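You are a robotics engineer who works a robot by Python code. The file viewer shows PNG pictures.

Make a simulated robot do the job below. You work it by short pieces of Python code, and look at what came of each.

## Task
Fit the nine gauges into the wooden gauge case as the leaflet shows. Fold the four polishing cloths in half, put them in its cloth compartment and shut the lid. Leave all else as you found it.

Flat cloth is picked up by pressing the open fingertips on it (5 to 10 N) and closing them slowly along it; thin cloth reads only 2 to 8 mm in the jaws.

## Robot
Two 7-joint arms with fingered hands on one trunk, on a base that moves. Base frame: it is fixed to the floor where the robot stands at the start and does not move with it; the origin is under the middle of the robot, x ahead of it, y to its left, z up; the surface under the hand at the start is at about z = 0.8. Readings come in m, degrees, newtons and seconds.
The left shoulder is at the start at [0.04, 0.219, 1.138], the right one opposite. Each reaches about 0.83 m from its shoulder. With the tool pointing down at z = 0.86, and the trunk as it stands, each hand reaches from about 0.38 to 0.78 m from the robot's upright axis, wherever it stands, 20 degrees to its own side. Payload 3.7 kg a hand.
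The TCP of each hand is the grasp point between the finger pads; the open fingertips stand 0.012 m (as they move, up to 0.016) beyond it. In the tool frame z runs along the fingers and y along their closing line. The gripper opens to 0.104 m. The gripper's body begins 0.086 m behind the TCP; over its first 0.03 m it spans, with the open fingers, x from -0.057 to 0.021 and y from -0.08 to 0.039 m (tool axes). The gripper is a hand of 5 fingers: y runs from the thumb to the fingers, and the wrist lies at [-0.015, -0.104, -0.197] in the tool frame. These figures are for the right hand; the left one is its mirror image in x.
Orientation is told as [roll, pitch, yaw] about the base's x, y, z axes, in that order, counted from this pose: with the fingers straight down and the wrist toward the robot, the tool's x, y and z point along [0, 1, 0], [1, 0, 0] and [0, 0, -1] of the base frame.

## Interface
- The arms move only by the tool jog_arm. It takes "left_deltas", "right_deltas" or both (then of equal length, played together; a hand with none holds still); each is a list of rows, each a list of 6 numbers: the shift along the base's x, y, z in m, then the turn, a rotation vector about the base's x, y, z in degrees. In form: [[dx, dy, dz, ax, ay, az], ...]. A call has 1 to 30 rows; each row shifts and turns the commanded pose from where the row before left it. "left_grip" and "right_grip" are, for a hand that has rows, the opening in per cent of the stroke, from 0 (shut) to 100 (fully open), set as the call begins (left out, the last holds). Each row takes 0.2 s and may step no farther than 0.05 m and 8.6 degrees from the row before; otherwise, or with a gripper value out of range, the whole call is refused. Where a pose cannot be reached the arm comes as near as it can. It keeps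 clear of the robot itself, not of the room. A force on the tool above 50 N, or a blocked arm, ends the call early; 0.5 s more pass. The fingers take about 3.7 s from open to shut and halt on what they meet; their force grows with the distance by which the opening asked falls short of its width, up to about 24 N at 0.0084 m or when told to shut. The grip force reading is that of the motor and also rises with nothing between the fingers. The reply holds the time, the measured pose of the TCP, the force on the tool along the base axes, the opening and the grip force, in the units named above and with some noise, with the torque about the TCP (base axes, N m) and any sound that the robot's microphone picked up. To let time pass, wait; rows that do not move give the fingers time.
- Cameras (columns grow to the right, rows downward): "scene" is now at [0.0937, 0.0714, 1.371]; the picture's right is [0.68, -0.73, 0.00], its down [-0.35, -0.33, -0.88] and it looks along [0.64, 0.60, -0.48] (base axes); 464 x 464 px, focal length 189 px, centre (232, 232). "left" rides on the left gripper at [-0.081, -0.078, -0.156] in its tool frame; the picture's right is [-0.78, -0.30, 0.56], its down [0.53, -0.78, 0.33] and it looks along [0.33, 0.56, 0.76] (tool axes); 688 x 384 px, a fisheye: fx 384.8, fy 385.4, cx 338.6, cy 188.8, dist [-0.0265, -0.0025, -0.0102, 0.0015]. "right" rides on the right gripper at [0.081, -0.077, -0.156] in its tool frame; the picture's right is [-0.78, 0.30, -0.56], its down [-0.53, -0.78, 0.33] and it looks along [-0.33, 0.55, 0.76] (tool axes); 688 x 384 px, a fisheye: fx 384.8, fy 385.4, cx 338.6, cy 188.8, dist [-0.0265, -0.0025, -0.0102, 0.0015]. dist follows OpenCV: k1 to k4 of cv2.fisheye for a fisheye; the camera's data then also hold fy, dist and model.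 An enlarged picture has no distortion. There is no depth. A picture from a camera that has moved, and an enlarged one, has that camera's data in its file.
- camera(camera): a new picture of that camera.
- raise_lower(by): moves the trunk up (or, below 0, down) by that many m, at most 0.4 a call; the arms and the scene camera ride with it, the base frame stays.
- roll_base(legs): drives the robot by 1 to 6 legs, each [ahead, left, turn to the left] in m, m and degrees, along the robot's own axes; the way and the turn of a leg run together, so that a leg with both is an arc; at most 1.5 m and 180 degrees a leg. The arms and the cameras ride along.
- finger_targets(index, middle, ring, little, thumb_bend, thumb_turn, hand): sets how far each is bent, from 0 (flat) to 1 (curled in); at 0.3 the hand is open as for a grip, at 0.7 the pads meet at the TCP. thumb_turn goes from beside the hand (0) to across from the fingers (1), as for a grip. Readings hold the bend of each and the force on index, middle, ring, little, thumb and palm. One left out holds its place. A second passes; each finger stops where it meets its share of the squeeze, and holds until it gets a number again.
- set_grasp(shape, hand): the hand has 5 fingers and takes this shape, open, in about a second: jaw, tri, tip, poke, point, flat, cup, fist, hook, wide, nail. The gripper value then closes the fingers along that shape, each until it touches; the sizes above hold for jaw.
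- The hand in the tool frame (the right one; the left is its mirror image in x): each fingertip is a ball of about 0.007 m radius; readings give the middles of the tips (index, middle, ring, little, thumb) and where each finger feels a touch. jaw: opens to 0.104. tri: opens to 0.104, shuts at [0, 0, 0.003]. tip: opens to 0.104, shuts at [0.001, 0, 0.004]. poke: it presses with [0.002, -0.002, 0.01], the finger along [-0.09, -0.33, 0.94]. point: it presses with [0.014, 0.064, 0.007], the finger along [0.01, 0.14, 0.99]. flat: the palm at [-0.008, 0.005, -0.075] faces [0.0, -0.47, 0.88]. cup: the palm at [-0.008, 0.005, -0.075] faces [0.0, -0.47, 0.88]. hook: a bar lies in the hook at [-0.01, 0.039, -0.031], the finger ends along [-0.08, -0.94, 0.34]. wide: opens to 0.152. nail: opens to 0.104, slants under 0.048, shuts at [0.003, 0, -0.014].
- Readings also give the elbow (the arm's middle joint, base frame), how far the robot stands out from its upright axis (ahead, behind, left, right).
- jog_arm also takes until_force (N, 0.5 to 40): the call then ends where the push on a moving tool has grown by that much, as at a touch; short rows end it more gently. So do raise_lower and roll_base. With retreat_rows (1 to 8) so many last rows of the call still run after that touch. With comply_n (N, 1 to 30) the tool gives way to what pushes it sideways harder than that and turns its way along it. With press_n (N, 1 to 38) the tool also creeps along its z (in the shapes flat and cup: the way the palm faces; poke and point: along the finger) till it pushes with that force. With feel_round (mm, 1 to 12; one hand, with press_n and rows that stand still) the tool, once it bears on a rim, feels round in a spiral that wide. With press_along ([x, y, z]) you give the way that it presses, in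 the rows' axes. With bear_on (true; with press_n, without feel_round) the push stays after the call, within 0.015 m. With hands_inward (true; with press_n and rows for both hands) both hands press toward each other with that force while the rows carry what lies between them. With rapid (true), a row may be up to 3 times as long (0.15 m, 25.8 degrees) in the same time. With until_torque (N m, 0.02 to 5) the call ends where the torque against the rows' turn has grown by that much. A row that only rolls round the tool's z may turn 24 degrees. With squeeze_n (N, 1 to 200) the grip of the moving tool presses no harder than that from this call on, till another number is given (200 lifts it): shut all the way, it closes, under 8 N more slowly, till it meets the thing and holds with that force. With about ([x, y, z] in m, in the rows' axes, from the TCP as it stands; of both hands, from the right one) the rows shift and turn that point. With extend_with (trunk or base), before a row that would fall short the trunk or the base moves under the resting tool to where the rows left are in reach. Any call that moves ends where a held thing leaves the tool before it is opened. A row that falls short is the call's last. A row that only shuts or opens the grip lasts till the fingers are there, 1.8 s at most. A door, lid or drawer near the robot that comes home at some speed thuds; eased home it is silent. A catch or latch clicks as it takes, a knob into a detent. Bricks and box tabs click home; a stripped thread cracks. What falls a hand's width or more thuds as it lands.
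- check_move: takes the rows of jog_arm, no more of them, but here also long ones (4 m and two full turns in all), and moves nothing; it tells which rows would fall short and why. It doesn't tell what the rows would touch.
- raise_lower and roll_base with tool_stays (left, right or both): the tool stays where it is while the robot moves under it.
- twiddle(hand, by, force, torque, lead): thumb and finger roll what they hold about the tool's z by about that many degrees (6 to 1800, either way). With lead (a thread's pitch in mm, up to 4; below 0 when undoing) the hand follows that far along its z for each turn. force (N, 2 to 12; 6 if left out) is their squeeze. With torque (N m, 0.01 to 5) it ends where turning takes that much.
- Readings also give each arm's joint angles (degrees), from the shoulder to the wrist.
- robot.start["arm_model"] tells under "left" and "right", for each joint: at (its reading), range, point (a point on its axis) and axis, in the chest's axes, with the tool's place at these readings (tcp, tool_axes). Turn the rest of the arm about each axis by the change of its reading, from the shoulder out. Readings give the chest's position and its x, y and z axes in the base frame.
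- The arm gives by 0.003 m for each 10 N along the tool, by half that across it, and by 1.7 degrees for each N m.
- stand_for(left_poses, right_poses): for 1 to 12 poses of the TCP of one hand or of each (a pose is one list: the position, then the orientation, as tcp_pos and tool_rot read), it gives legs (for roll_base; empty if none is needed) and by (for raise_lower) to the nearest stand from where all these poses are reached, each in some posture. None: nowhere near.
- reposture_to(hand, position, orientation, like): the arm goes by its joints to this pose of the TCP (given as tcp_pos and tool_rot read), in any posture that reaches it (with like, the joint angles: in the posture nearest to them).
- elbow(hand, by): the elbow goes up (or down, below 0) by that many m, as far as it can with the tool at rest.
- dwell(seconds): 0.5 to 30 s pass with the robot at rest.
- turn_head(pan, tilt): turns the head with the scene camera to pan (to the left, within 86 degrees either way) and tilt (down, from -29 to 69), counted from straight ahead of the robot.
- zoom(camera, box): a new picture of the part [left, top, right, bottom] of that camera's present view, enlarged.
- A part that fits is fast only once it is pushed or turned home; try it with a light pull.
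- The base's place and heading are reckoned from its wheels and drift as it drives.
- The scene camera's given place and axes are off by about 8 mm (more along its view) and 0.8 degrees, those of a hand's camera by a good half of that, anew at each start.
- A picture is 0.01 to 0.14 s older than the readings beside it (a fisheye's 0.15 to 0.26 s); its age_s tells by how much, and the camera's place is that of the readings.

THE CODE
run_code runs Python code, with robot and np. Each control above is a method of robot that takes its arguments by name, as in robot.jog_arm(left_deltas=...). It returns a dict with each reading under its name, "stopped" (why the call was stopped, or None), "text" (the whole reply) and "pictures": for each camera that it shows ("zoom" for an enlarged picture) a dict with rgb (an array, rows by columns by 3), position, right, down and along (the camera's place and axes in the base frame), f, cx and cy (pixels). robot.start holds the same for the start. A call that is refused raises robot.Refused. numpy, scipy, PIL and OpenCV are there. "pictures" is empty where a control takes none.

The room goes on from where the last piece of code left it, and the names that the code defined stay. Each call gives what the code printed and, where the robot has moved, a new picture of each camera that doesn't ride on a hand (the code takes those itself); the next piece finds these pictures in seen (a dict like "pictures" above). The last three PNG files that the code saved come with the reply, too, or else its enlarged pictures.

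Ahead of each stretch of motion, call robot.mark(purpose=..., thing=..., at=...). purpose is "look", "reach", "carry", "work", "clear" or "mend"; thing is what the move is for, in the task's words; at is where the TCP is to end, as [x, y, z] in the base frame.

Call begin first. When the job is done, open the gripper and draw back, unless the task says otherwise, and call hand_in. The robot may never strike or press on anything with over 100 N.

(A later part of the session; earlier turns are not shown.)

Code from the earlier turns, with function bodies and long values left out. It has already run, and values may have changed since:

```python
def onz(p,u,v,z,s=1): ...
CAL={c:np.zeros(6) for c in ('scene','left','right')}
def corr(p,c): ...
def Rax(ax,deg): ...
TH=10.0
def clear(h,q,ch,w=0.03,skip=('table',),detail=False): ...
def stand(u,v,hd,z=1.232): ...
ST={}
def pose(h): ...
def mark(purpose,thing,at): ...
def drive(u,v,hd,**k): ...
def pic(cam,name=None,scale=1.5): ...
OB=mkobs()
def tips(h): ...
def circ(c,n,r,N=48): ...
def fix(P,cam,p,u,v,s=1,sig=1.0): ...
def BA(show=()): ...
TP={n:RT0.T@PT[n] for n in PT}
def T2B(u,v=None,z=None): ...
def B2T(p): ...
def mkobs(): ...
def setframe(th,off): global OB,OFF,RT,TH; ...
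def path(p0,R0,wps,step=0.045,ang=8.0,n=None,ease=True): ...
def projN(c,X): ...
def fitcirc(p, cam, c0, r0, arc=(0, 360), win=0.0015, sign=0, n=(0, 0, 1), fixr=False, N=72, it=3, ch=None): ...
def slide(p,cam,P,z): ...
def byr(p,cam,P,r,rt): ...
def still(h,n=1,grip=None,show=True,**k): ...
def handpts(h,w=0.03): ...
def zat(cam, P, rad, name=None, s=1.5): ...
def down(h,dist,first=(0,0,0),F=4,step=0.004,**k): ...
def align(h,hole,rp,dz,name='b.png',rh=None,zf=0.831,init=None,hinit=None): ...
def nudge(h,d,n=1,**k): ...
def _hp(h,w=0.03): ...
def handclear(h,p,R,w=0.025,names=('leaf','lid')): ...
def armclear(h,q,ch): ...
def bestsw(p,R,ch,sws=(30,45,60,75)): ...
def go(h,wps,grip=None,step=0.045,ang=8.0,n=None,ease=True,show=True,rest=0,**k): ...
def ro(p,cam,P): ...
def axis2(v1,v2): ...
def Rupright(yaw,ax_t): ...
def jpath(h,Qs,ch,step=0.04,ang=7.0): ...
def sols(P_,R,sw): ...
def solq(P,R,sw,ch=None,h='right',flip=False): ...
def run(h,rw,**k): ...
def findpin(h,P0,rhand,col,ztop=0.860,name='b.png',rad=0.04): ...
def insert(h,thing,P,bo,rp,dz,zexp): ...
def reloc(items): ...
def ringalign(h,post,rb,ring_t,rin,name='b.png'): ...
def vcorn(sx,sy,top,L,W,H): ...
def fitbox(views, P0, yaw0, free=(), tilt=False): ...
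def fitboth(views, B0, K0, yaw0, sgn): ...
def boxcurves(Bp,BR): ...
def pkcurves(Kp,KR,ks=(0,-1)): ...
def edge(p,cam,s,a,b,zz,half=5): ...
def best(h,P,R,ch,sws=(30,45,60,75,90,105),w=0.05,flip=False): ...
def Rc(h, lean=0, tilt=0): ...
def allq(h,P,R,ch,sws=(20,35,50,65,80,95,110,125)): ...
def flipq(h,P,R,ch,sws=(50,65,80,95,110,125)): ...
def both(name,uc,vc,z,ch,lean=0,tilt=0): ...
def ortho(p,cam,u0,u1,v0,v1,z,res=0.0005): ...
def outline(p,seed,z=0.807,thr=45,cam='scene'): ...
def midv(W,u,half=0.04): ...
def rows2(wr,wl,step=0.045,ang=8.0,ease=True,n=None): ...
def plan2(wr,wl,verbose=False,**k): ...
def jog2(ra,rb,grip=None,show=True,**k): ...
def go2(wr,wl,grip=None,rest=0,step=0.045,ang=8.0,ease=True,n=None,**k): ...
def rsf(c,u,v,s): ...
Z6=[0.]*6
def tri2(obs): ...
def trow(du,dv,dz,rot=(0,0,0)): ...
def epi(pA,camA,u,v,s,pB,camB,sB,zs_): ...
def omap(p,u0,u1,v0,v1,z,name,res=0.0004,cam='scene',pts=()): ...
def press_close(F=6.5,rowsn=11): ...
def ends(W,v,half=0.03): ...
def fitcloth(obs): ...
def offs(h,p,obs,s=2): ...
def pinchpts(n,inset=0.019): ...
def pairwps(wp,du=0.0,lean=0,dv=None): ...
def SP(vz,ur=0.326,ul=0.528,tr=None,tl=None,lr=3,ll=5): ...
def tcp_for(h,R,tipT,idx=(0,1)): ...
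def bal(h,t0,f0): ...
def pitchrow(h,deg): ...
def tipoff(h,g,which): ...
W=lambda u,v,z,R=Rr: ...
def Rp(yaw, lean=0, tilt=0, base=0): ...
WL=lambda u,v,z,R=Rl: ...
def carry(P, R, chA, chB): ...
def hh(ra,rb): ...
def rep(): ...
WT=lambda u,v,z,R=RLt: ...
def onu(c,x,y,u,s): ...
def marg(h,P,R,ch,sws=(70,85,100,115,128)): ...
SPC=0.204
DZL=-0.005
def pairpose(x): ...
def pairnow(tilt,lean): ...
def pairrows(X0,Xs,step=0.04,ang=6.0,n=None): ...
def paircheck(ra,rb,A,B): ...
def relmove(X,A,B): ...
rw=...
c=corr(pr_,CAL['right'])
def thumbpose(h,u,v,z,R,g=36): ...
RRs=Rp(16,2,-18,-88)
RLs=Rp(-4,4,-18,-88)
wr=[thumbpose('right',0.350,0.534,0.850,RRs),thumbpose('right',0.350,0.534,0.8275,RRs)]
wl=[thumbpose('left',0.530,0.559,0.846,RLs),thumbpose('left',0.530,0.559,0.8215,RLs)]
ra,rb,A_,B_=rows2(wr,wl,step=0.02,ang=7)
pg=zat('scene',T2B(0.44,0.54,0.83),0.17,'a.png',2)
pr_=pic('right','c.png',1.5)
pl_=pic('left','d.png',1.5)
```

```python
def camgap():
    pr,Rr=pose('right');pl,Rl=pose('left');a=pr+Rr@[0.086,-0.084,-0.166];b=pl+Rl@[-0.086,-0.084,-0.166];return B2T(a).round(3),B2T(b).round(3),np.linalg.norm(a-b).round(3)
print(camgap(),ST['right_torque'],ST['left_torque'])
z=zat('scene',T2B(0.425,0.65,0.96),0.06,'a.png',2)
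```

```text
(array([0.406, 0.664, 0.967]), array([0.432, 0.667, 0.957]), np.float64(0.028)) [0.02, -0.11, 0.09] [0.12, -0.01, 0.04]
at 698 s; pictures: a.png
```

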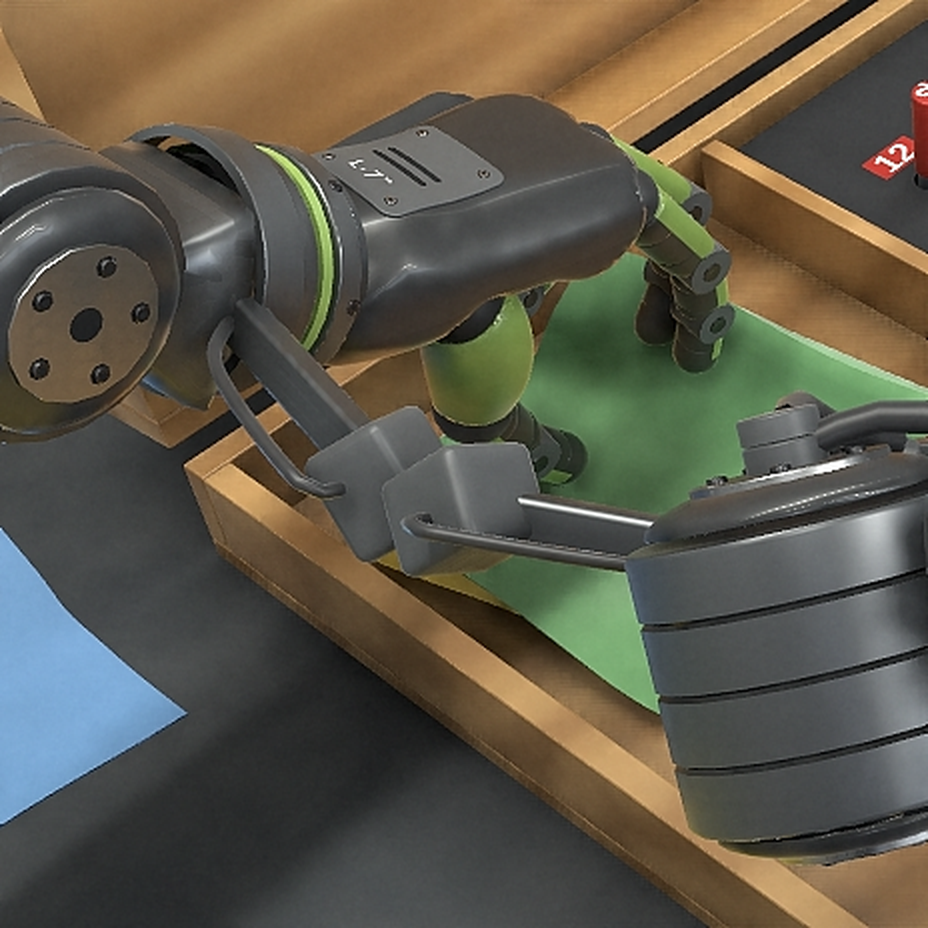

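```python
RRs=Rax([0,0,1],10)@Rp(16,4,-18,-88);RLs=Rax([0,0,1],-4)@Rp(-4,3,-18,-88)
wr=[thumbpose('right',0.348,0.534,0.8255,RRs)];wl=[thumbpose('left',0.530,0.559,0.8205,RLs)]
plan2(wr,wl,ang=5);ra,rb,A_,B_=rows2(wr,wl,ang=5);print(hh(A_,B_))
r=go2(wr,wl,ang=5,rest=2);print(camgap())
print([B2T(t).round(4) for t in tips('right')[[0,1,4]]],[B2T(t).round(4) for t in tips('left')[[0,4]]])
```

```text
sim worst (np.float64(0.142), 'table/arm', 3) err 0.0001 end q [  89.    6. -112.   97.   31.  -84.  111.] sw 75 rows 4
sim worst (np.float64(0.023), 'lid/hand', 2) err 0.0001 end q [ 43.  40. -40.  88.  63. -47. -15.] sw 124 rows 4
every row is in reach
left fingertips at the last pose, as now bent (base frame): [[0.449, 0.621, 0.836], [0.466, 0.623, 0.837], [0.474, 0.673, 0.884], [0.485, 0.677, 0.891], [0.453, 0.672, 0.821]]
right fingertips at the last pose, as now bent (base frame): [[0.318, 0.582, 0.842], [0.305, 0.57, 0.842], [0.261, 0.599, 0.888], [0.25, 0.594, 0.895], [0.28, 0.614, 0.827]]
[np.float64(-0.019), np.float64(-0.005), np.float64(0.009), np.float64(0.015)]
right T [0.3601 0.5128 0.838 ] rot [-1.4, -18.7, -50.3] F [-0.7, 0.2, 0.2] w 0.036 gf 0.0 ff [0.1, 0.1, 0.0, 0.1, 0.0, 0.1] q [88.9, 6.5, -112.1, 97.4, 30.3, -84.3, 111.1] sw 75
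left T [0.527  0.535  0.8323] rot [4.2, -17.7, -85.6] F [-0.1, 0.6, 1.7] w 0.0356 gf 0.1 ff [0.0, 0.0, 0.0, 0.0, 0.0, 0.1] q [42.9, 39.6, -40.0, 88.1, 62.2, -47.3, -14.6] sw 124
>> None ["left joints allow a turn about the tool's z of: [110.0, -210.0]", "right joints allow a turn about the tool's z of: [100.0, -80.0]"]
(array([0.375, 0.672, 0.966]), array([0.444, 0.673, 0.958]), np.float64(0.069))
[array([0.3793, 0.4949, 0.8423]), array([0.3646, 0.4856, 0.8432]), array([0.349 , 0.5331, 0.8268])] [array([0.5165, 0.5088, 0.8361]), array([0.53  , 0.5585, 0.8214])]
at 700 s; pictures: scene
```

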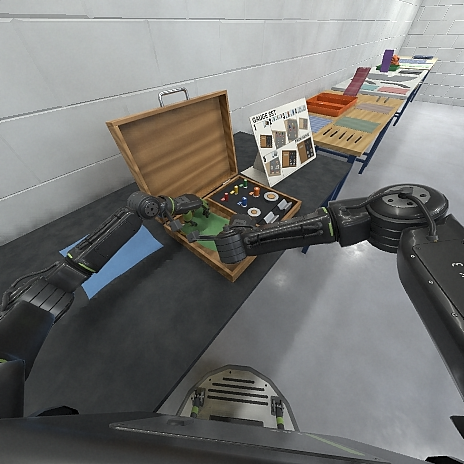

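```python
fr=0.3;fl=1.4
for i in range(6):
    a=ST['right_wrist_force'][2]-fr;b=ST['left_wrist_force'][2]-fl
    dr=0 if a>1.1 else (0.0007 if a>0.5 else (0.003 if i==0 else 0.0012)); dl=0 if b>1.1 else (0.0007 if b>0.5 else (0.003 if i==0 else 0.0012))
    if dr==0 and dl==0: break
    r=jog2([trow(0,0,-dr),Z6],[trow(0,0,-dl),Z6],show=False);print(ST['right_wrist_force'],ST['left_wrist_force'],B2T(tips('right')[4]),B2T(tips('left')[4]))
r=jog2([trow(-0.0008,0.004,0)]*4,[trow(0,0.0037,0)]*4)
print(B2T(tips('right')[4]),B2T(tips('left')[4]))
pg=zat('scene',T2B(0.44,0.54,0.83),0.17,'a.png',2);pr_=pic('right','c.png',1.5);pl_=pic('left','d.png',1.5)
```

```text
>> None ["left joints allow a turn about the tool's z of: [110.0, -200.0]", "right joints allow a turn about the tool's z of: [100.0, -80.0]"]
[-1.0, 0.2, 0.7] [0.2, 0.4, 1.8] [0.3489 0.5328 0.8237] [0.5298 0.5581 0.8183]
>> None ["left joints allow a turn about the tool's z of: [110.0, -200.0]", "right joints allow a turn about the tool's z of: [100.0, -80.0]"]
[-0.7, 0.3, 0.9] [0.3, 0.6, 2.2] [0.3485 0.5329 0.8228] [0.5298 0.558  0.8169]
>> None ["left joints allow a turn about the tool's z of: [110.0, -200.0]", "right joints allow a turn about the tool's z of: [100.0, -80.0]"]
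[-0.9, -0.2, 1.7] [0.3, 0.5, 2.2] [0.3493 0.5335 0.8221] [0.5294 0.5587 0.8175]
>> None ["left joints allow a turn about the tool's z of: [100.0, -200.0]", "right joints allow a turn about the tool's z of: [100.0, -80.0]"]
[-1.0, 0.1, 1.4] [0.3, 0.5, 3.2] [0.3489 0.5335 0.8222] [0.5303 0.5594 0.8167]
>> None ["left joints allow a turn about the tool's z of: [100.0, -200.0]", "right joints allow a turn about the tool's z of: [100.0, -80.0]"]
[-0.9, -0.3, 2.6] [0.2, 0.6, 4.2] [0.3487 0.5333 0.8219] [0.5307 0.5597 0.8169]
right T [0.3572 0.5288 0.8327] rot [-1.4, -18.7, -50.4] F [-0.6, -0.6, 1.8] w 0.037 gf 0.0 ff [0.0, 0.0, 0.0, 0.0, 0.1, 0.0] q [88.3, 5.1, -112.7, 98.7, 30.2, -86.4, 113.2] sw 75
left T [0.5267 0.5499 0.8274] rot [4.3, -17.7, -85.6] F [0.2, -0.2, 3.6] w 0.0376 gf 0.0 ff [0.1, 0.1, 0.0, 0.1, 0.1, 0.0] q [40.7, 41.8, -39.5, 90.7, 62.5, -46.4, -14.1] sw 123
>> None ["left joints allow a turn about the tool's z of: [150.0, -170.0]", "right joints allow a turn about the tool's z of: [90.0, -80.0]"]
[0.3461 0.5491 0.8215] [0.5294 0.5748 0.8165]
at 705 s; pictures: scene, a.png, c.png, d.png
```

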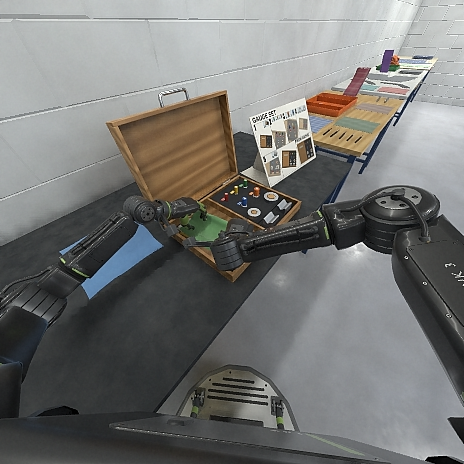

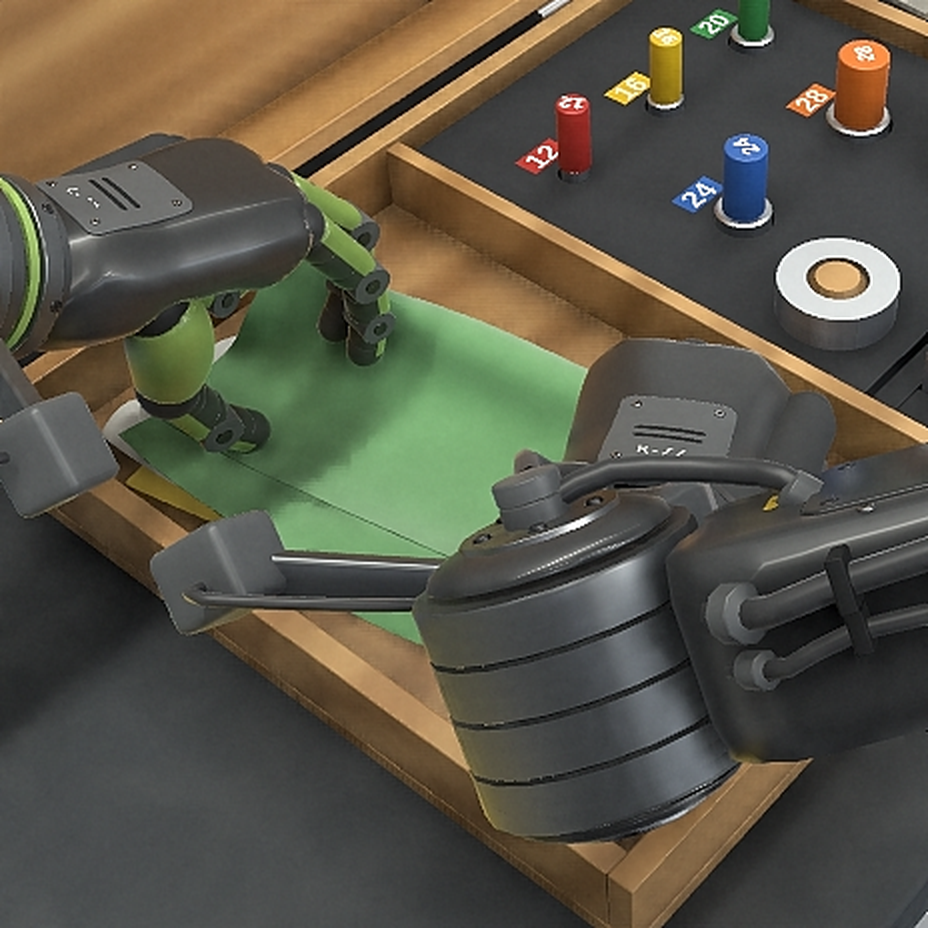

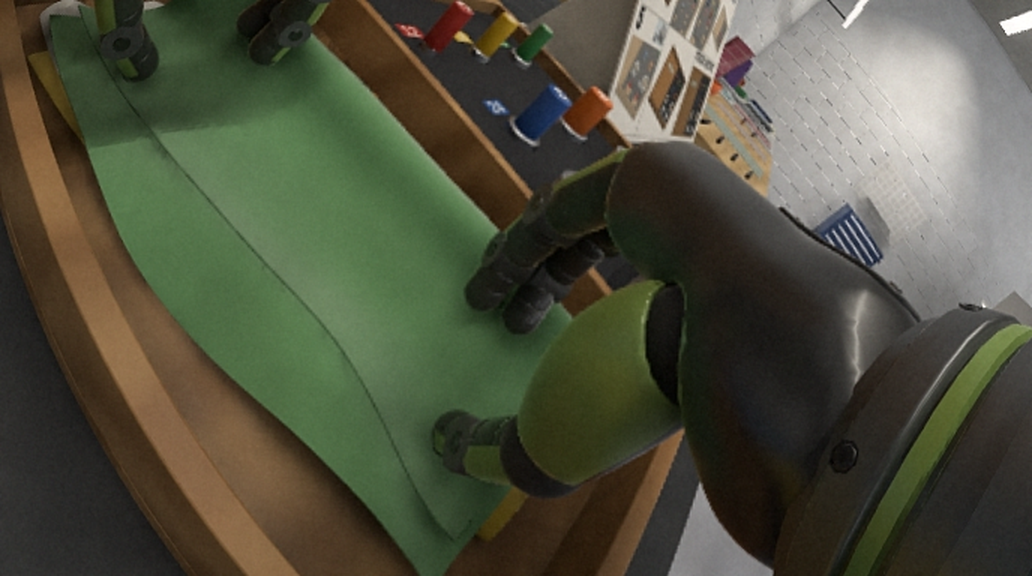

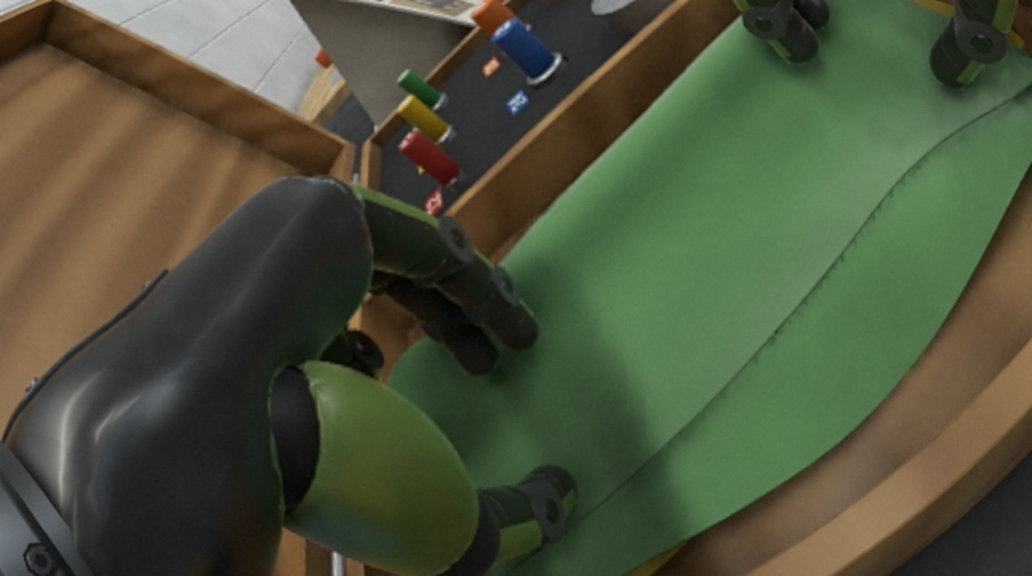

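```python
c=corr(pr_,CAL['right'])
for n,x,y,z in [('top near',452,540,0.818),('top',385,425,0.818),('top',320,325,0.818),('top',200,195,0.818),('top',125,95,0.818),('low',415,575,0.812),('low',340,480,0.812),('low',200,350,0.812),('low',110,210,0.812),('low far',50,18,0.822),('top far',85,15,0.822)]: print(n,B2T(onz(c,x,y,z,1.5)))
c=corr(pg,CAL['scene'])
for n,x,y,z in [('low far',119,433,0.826),('top',250,465,0.823),('top',440,553,0.823),('fold',470,318,0.835)]: print(n,B2T(onz(c,x,y,z,2)))
```

```text
top near [0.3228 0.5767 0.818 ]
top [0.3623 0.5678 0.818 ]
top [0.3994 0.5644 0.818 ]
top [0.4576 0.5765 0.818 ]
top [0.5101 0.5847 0.818 ]
low [0.3225 0.5914 0.812 ]
low [0.3577 0.5897 0.812 ]
low [0.4106 0.6029 0.812 ]
low [0.4653 0.607  0.812 ]
low far [0.5588 0.6069 0.822 ]
top far [0.5586 0.5899 0.822 ]
low far [0.5587 0.6065 0.826 ]
top [0.5104 0.585  0.823 ]
top [0.4258 0.5716 0.823 ]
fold [0.4914 0.4835 0.835 ]
at 705 s; pictures: none, as the robot has not moved
```

```python
r=jog2([trow(-0.0003,0.0037,-0.00005)]*4,[trow(0,0.0033,0)]*4)
print(B2T(tips('right')[4]),B2T(tips('left')[4]))
pg=zat('scene',T2B(0.44,0.54,0.83),0.17,'a.png',2);pr_=pic('right','c.png',1.5);pl_=pic('left','d.png',1.5)
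```

```text
right T [0.3557 0.5438 0.8329] rot [-1.4, -18.7, -50.3] F [-0.3, -0.3, 1.1] w 0.037 gf 0.1 ff [0.0, 0.0, 0.1, 0.1, 0.0, 0.0] q [87.8, 4.0, -112.3, 100.0, 30.1, -88.8, 114.1] sw 76
left T [0.5269 0.5625 0.828 ] rot [4.4, -17.8, -85.6] F [-0.2, -1.0, 4.3] w 0.0347 gf 0.1 ff [0.0, 0.1, 0.0, 0.0, 0.0, 0.0] q [39.0, 43.9, -38.7, 93.2, 63.0, -46.0, -13.7] sw 122
>> None ["left joints allow a turn about the tool's z of: [150.0, -160.0]", "right joints allow a turn about the tool's z of: [90.0, -90.0]"]
[0.3434 0.5655 0.8215] [0.5293 0.5857 0.8171]
at 706 s; pictures: scene, a.png, c.png, d.png
```

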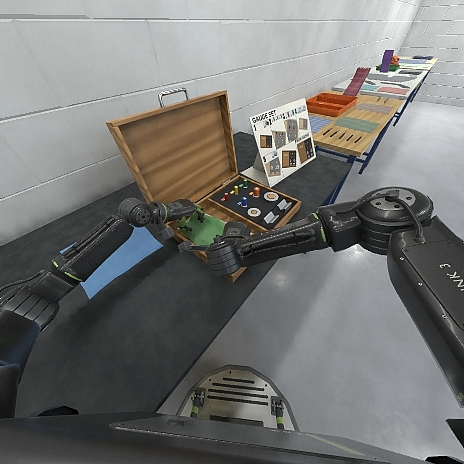

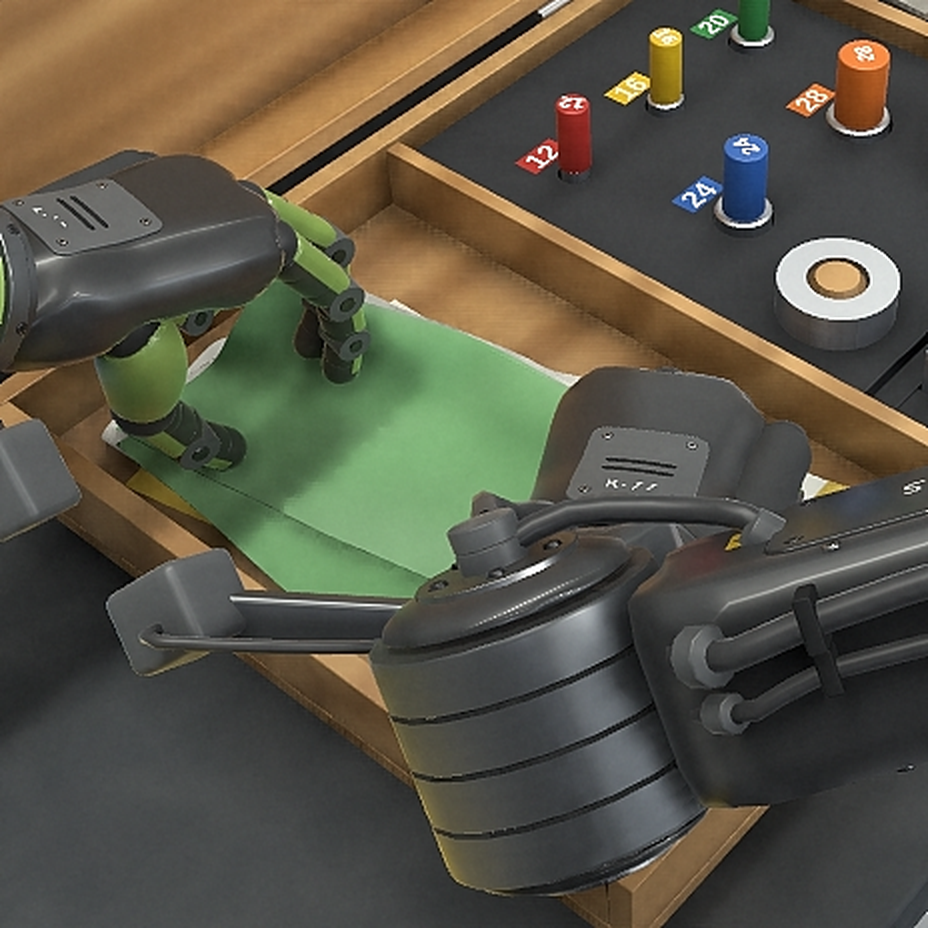

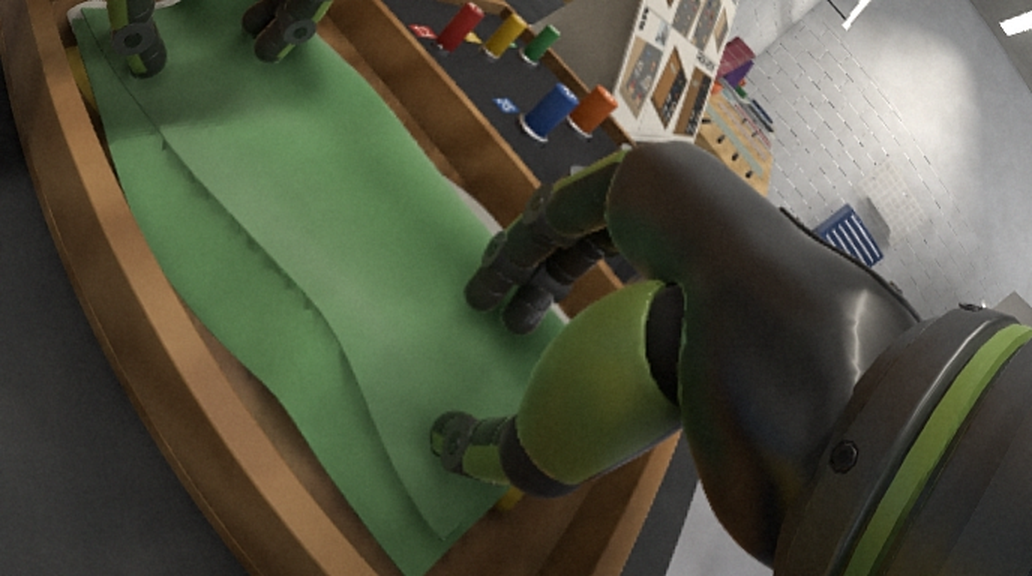

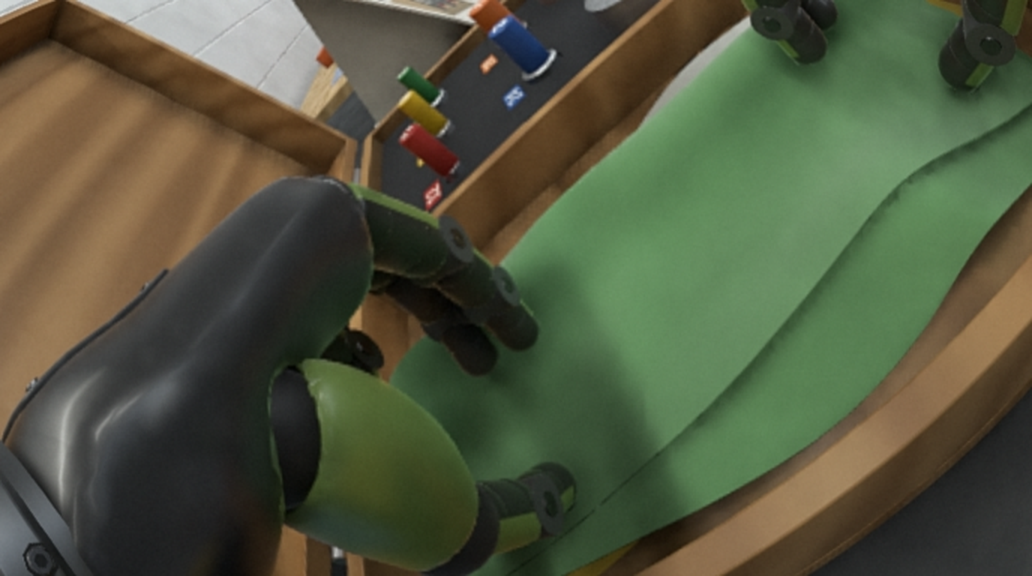

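```python
SB=(0.038,0.93,-4)
x,y,h0=ST['robot x, y, heading'];SN=(*B2T([x,y,0])[:2],h0-TH);print(SN)
chB=stand(*SB,1.117)
for dv in (0,0.03,0.06):
  for toe in (0,8):
    P=T2B(0.676,0.702+dv,0.813);R=Rp(toe,-1,0,-2);m=marg('right',P,R,chB,(85,100));print(dv,toe,m,clear('right',m[2],chB,0.06))
print(marg('left',T2B(0.679,0.911,0.806),Rp(-7,1,0,-2),chB))
XB=[0.50,0.83,0.96,-2,0,0,8,8,0.225]
X1=relmove(XB,SB,SN);print(np.round(X1,3))
a,b=pairpose(X1);pr,Rr_=pose('right');pl,Rl_=pose('left')
wr=[(pr+[0,0,0.04],Rr_),a];wl=[(pl+[0,0,0.04],Rl_),b]
plan2(wr,wl);ra,rb,A_,B_=rows2(wr,wl);print(hh(A_,B_))
```

```text
(np.float64(0.03795844383466754), np.float64(0.9371602749725937), np.float64(-56.09809387487998))
0 0 (54, 100, array([ 72.,  31., -79.,  71.,  49., -59.,  45.])) (np.float64(-0.0028629489280128997), 'lid/hand')
0 8 (55, 100, array([ 72.,  32., -79.,  70.,  55., -55.,  34.])) (np.float64(-0.006729500326479544), 'lid/hand')
0.03 0 (51, 100, array([ 73.,  28., -80.,  71.,  47., -60.,  48.])) (np.float64(0.025098627833229657), 'lid/hand')
0.03 8 (52, 100, array([ 73.,  29., -80.,  70.,  53., -56.,  38.])) (np.float64(0.021120601791275305), 'lid/hand')
0.06 0 (47, 100, array([ 73.,  24., -81.,  70.,  46., -62.,  51.])) (np.float64(0.05783968123342172), 'lid/hand')
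0.06 8 (49, 85, array([ 82.,  26., -97.,  70.,  59., -50.,  47.])) (np.float64(0.050694944912440885), 'lid/hand')
(35, 85, array([ 82.,  12., -99.,  64.,  54., -56.,  62.]))
[  0.243   0.511   0.96  -54.098   0.      0.      8.      8.      0.225]
sim worst (np.float64(0.16), 'table/arm', 0) err 0.0001 end q [ 106.   55. -101.  122.   67.  -68.   63.] sw 83 rows 8
sim worst (np.float64(0.027), 'lid/hand', 0) err 0.0002 end q [  61.   19.  -50.  117.   36. -111.   57.] sw 129 rows 8
every row is in reach
left fingertips at the last pose, as now bent (base frame): [[0.267, 0.628, 0.95], [0.281, 0.639, 0.949], [0.273, 0.675, 1.009], [0.281, 0.683, 1.016], [0.241, 0.674, 0.951]]
right fingertips at the last pose, as now bent (base frame): [[0.129, 0.483, 0.955], [0.119, 0.468, 0.955], [0.083, 0.474, 1.014], [0.075, 0.465, 1.021], [0.081, 0.506, 0.956]]
[np.float64(0.019), np.float64(0.022), np.float64(0.027), np.float64(0.024), np.float64(0.02), np.float64(0.019), np.float64(0.022), np.float64(0.024)]
at 706 s; pictures: scene
```

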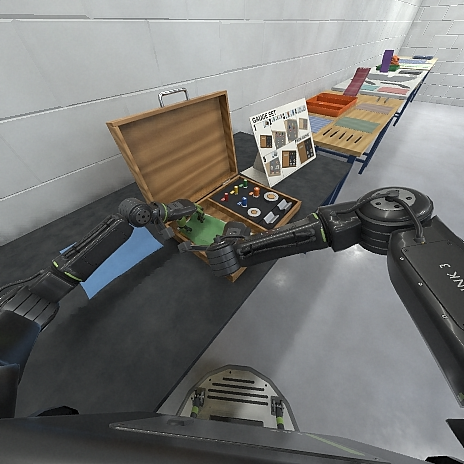

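```python
XB=[0.53,0.855,0.96,-2,0,0,8,8,0.225]
X1=relmove(XB,SB,SN)
a,b=pairpose(X1)
wr=[(pr+[0,0,0.04],Rr_),a];wl=[(pl+[0,0,0.04],Rl_),b]
plan2(wr,wl);ra,rb,A_,B_=rows2(wr,wl);print(min(hh(A_,B_)))
mark('clear','green polishing cloth',a[0])
r=jog2(ra[:1],rb[:1],show=False)
r=jog2(ra[1:],rb[1:],grip=52)
pg=zat('scene',T2B(0.44,0.54,0.83),0.17,'a.png',2);pr_=pic('right','c.png',1.5);pl_=pic('left','d.png',1.5)
```

```text
sim worst (np.float64(0.158), 'table/arm', 0) err 0.0001 end q [ 105.   48. -101.  115.   67.  -67.   64.] sw 82 rows 8
sim worst (np.float64(0.026), 'lid/hand', 0) err 0.0001 end q [  61.   23.  -48.  113.   38. -107.   52.] sw 128 rows 8
every row is in reach
left fingertips at the last pose, as now bent (base frame): [[0.306, 0.627, 0.95], [0.32, 0.638, 0.949], [0.312, 0.674, 1.009], [0.321, 0.682, 1.016], [0.28, 0.673, 0.951]]
right fingertips at the last pose, as now bent (base frame): [[0.168, 0.482, 0.955], [0.158, 0.467, 0.955], [0.122, 0.473, 1.014], [0.114, 0.464, 1.021], [0.12, 0.505, 0.956]]
0.019
>> None ["left joints allow a turn about the tool's z of: [150.0, -150.0]", "right joints allow a turn about the tool's z of: [90.0, -80.0]"]
right T [0.1899 0.4367 0.9589] rot [0.2, -0.2, -35.5] F [-0.6, 0.1, 0.2] w 0.0531 gf 0.1 ff [0.0, 0.0, 0.0, 0.1, 0.0, 0.0] q [105.3, 48.2, -99.9, 115.0, 67.0, -67.6, 63.4] sw 83
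left T [0.3718 0.5683 0.9535] rot [0.2, 0.3, -51.5] F [0.0, 0.1, 0.4] w 0.0515 gf 0.1 ff [0.0, 0.0, 0.0, 0.1, 0.1, 0.1] q [63.3, 23.3, -49.5, 112.7, 39.2, -106.6, 53.4] sw 127
>> None ["left joints allow a turn about the tool's z of: [210.0, -140.0]", "right joints allow a turn about the tool's z of: [150.0, -200.0]"]
at 709 s; pictures: scene, a.png, c.png, d.png
```

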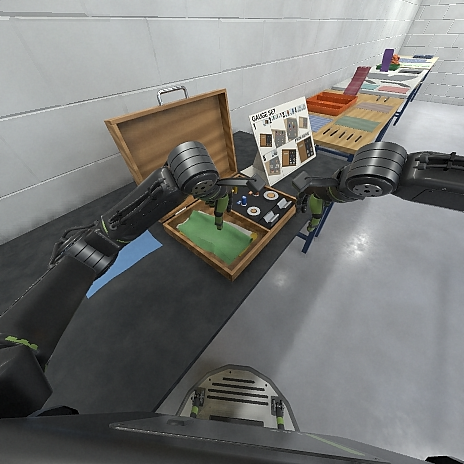

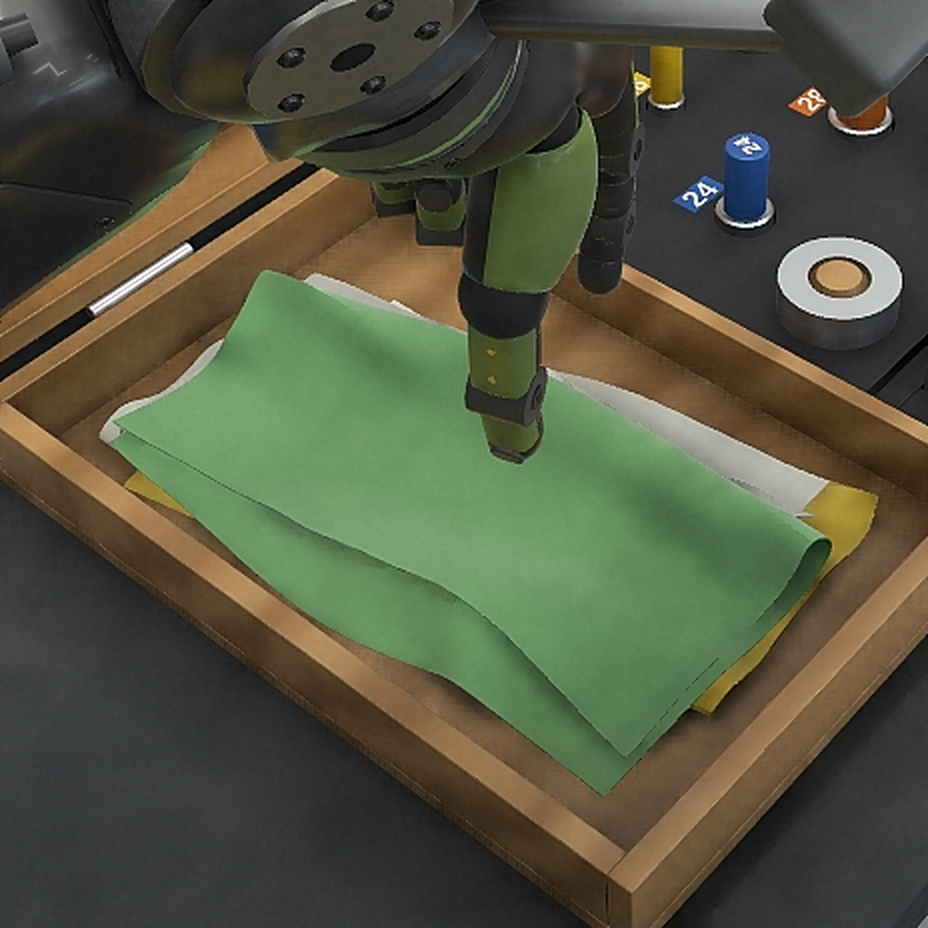

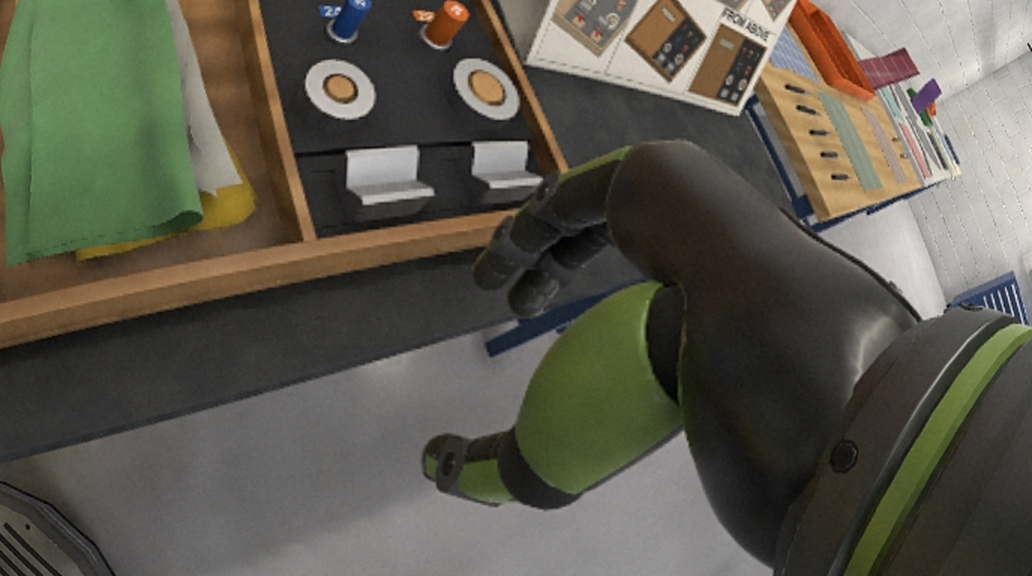

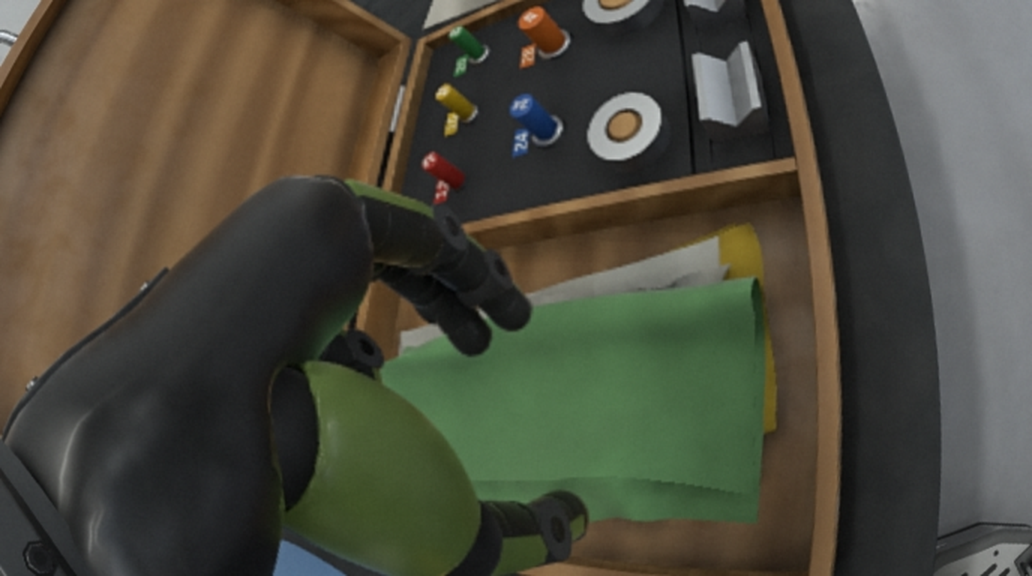

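```python
import inspect
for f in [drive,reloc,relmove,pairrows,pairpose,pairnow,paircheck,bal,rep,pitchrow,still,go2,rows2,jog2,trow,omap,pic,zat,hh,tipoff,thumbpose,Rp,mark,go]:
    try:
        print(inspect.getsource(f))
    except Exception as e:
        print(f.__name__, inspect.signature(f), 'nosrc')
print(ST.keys())
print(pose('r'),pose('l'))
```

```text
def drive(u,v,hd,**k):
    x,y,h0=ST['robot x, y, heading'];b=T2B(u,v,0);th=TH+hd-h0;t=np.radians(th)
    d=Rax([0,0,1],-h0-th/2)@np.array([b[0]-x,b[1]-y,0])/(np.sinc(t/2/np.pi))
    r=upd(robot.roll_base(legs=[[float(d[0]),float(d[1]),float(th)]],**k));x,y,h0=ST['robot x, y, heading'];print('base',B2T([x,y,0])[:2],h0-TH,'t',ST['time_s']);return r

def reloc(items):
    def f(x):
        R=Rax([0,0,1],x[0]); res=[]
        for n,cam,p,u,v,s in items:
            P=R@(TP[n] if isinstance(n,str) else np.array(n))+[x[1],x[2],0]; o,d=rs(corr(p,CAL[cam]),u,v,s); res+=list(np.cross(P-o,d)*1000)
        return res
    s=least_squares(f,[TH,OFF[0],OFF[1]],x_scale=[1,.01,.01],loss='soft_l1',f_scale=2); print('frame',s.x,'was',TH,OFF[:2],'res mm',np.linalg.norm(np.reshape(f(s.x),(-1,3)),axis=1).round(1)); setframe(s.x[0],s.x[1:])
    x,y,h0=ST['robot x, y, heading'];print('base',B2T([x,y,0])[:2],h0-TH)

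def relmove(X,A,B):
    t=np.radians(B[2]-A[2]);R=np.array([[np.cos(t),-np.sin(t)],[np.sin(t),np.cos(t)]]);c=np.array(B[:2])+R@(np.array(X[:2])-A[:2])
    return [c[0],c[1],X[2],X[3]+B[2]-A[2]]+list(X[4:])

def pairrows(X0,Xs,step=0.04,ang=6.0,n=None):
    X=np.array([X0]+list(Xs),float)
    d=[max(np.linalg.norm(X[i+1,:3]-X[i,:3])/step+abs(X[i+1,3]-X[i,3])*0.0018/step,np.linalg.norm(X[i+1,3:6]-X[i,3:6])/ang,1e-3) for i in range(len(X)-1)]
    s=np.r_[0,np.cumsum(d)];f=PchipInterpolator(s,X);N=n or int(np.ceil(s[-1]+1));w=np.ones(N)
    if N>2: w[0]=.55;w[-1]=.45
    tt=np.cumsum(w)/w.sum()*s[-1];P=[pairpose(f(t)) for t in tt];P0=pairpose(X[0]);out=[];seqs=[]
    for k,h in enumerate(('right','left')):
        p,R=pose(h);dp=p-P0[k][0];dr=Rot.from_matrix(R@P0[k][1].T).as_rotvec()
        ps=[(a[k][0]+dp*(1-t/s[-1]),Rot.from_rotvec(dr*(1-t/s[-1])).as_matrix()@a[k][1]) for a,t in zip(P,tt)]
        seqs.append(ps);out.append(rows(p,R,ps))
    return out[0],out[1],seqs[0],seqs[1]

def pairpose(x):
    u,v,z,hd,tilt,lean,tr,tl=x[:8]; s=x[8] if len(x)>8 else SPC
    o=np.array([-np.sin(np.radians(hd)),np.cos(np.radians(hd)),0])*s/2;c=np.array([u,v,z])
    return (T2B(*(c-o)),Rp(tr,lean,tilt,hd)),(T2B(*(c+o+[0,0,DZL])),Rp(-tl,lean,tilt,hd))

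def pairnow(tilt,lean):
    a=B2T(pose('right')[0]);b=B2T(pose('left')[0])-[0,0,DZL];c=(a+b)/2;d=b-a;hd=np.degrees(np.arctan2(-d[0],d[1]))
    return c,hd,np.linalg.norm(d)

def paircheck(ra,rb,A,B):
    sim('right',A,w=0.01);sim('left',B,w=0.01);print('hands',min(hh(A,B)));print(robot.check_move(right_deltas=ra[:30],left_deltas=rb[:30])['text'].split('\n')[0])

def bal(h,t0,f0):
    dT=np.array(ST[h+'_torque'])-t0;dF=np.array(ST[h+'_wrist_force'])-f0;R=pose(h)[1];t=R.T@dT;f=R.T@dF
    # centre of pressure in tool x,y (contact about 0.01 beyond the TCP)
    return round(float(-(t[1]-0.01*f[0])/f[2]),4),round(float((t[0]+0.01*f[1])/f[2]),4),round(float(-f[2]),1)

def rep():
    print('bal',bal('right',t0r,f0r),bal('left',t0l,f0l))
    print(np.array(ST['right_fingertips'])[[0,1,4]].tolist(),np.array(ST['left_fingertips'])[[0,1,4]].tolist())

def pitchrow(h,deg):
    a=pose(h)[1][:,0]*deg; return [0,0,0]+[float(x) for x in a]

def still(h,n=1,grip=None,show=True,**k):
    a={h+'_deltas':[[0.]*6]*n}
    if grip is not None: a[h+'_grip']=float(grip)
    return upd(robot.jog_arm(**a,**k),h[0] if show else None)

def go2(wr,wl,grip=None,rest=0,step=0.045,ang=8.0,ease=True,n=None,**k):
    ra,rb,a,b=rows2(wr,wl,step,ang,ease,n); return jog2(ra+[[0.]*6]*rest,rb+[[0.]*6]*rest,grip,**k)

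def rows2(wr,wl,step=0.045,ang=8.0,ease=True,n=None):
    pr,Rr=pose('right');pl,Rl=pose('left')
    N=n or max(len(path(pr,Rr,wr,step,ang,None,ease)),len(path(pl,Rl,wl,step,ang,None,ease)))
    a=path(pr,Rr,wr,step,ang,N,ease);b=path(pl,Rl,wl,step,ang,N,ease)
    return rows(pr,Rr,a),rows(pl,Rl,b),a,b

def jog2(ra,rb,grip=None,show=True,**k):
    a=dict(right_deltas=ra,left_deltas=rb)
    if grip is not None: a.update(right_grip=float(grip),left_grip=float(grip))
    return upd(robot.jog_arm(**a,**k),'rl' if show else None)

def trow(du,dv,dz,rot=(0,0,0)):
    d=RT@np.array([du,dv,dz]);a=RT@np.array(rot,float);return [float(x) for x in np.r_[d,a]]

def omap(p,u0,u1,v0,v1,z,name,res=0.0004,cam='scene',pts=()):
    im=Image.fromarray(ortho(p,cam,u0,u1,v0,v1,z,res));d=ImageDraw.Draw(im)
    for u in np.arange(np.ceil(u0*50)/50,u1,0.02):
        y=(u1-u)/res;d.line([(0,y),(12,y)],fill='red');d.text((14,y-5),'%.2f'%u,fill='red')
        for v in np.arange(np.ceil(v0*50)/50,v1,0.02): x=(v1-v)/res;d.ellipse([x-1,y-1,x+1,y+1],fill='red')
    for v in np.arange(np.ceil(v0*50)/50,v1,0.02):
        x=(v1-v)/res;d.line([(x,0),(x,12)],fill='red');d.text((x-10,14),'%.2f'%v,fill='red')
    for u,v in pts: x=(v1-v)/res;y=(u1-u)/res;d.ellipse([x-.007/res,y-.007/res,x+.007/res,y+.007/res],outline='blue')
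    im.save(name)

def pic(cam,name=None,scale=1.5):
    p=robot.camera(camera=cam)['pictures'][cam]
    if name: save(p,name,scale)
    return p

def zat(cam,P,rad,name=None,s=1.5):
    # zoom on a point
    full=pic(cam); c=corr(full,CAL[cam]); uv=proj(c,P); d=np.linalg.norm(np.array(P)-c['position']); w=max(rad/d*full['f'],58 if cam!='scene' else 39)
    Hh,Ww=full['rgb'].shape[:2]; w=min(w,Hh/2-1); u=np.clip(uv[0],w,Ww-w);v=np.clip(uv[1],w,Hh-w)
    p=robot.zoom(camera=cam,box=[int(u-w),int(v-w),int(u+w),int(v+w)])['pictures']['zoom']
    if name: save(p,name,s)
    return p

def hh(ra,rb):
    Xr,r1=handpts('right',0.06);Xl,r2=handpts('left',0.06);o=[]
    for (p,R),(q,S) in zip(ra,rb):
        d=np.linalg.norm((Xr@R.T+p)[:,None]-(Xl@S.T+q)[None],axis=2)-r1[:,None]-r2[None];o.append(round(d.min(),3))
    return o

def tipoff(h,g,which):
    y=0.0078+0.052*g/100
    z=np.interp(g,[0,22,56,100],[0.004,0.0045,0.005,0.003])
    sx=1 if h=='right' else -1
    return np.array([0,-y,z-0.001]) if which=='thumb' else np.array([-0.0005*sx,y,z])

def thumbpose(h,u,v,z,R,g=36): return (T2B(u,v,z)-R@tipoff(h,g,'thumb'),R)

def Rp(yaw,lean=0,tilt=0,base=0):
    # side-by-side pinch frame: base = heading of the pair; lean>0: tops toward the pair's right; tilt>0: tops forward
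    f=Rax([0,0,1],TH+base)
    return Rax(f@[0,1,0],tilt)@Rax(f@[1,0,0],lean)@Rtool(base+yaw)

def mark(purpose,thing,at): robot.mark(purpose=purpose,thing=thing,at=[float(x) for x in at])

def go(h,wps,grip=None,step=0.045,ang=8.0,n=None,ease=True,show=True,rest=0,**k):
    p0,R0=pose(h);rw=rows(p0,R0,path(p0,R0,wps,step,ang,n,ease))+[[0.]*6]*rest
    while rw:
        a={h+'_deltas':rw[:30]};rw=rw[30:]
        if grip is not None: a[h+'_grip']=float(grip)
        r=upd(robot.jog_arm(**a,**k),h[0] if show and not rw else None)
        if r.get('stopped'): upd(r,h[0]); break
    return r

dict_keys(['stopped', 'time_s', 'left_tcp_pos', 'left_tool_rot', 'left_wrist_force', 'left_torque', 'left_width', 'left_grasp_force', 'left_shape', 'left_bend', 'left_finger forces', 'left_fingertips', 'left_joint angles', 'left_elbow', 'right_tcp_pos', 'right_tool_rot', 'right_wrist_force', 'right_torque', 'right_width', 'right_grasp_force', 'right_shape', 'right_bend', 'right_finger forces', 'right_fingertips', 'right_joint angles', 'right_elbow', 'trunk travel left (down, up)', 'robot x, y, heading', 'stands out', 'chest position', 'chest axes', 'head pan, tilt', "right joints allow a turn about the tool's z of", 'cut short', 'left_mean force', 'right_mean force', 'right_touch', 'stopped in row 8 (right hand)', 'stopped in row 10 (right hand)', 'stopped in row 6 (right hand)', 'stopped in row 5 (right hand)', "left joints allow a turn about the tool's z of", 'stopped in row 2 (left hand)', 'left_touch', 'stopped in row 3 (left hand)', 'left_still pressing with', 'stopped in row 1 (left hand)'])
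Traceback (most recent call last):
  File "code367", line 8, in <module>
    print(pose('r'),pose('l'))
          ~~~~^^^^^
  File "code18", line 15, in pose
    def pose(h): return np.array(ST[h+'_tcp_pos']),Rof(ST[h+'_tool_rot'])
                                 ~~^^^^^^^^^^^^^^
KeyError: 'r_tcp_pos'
at 709 s; pictures: none, as the robot has not moved
```

```python
print(B2T(pose('right')[0]),B2T(pose('left')[0]),pairnow(0,0),SB,SPC,DZL)
p=pic('scene','a.png',2)
print(OB);print(TP)
```

```text
[0.1899 0.4367 0.9589] [0.3718 0.5683 0.9535] (array([0.2808, 0.5025, 0.9587]), np.float64(-54.10995988846191), np.float64(0.22452229287979392)) (0.038, 0.93, -4) 0.204 -0.005
{'leaf': (array([0.5377, 0.068 , 0.9392]), array([[ 0.0798, -0.9968,  0.    ],
       [ 0.4999,  0.04  ,  0.8652],
       [ 0.8624,  0.069 , -0.5015]]), array([0.2079, 0.1497, 0.002 ])), 'lid': (array([0.5922, 0.5683, 1.002 ]), array([[-0.1856,  0.9826,  0.    ],
       [ 0.1641,  0.031 ,  0.986 ],
       [ 0.9688,  0.183 , -0.167 ]]), array([0.2175, 0.1593, 0.0215])), 'handle': (array([0.6221, 0.5708, 1.1814]), array([[-0.1856,  0.9826,  0.    ],
       [ 0.1641,  0.031 ,  0.986 ],
       [ 0.9688,  0.183 , -0.167 ]]), array([0.055 , 0.0225, 0.006 ])), 'table': (array([0.543 , 0.6193, 0.785 ]), array([[ 0.9826,  0.1856,  0.    ],
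       [-0.1856,  0.9826,  0.    ],
       [ 0.    ,  0.    ,  1.    ]]), array([0.39, 0.8 , 0.02])), 'wall': (array([1.1175, 0.2292, 1.5   ]), array([[ 0.9826,  0.1856,  0.    ],
       [-0.1856,  0.9826,  0.    ],
       [ 0.    ,  0.    ,  1.    ]]), array([0.1, 2. , 1.5]))}
{'caseBR': array([0.5949, 0.2136, 0.8425]), 'caseFR': array([0.2753, 0.2142, 0.8192]), 'h12': array([0.5229, 0.3893, 0.8297]), 'h16': array([0.5218, 0.3268, 0.8305]), 'h20': array([0.5209, 0.263 , 0.8314]), 'h24': array([0.4471, 0.3678, 0.8302]), 'h28': array([0.4461, 0.2835, 0.8313]), 'leafLL': array([0.4462, 0.1641, 0.8107]), 'leafLR': array([ 0.444 , -0.2839,  0.7291]), 'leafUL': array([0.5956, 0.1489, 1.0697]), 'leafUR': array([ 0.5512, -0.2646,  1.0713]), 'lidBRi': array([0.599 , 0.2132, 0.8486]), 'lidBRo': array([0.6386, 0.2119, 0.844 ]), 'lidTRi': array([0.6522, 0.2126, 1.1627]), 'lidTRo': array([0.6957, 0.2131, 1.1543]), 'oraT': array([ 0.3485, -0.1825,  0.8616]), 'postB': array([0.386 , 0.2665, 0.8485]), 'redT': array([ 0.7566, -0.1402,  0.8581]), 'ring1': array([0.3127, 0.1139, 0.8214]), 'tabFR': array([ 0.995 , -0.3115,  0.8034]), 'yelT': array([0.6811, 0.2051, 0.863 ]), 'blueT': array([ 0.7494, -0.2219,  0.8587]), 'greenT': array([ 0.6989, -0.2183,  0.8594]), 'V2': array([0.745, 0.155, 0.84 ]), 'foot': array([0.6374, 0.1442, 0.8089]), 'ring2': array([0.699, 0.034, 0.82 ]), 'V1': array([ 0.28 , -0.069,  0.84 ]), 'postS': array([0.3845, 0.3862, 0.8485]), 'pkL': array([0.3187, 0.3728, 0.825 ]), 'pkR': array([0.3181, 0.2783, 0.825 ]), 'caseFL': array([0.2783, 0.6477, 0.843 ]), 'divF': array([0.2867, 0.4335, 0.843 ]), 'caseBL': array([0.5974, 0.6426, 0.843 ])}
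at 709 s; pictures: a.png
```

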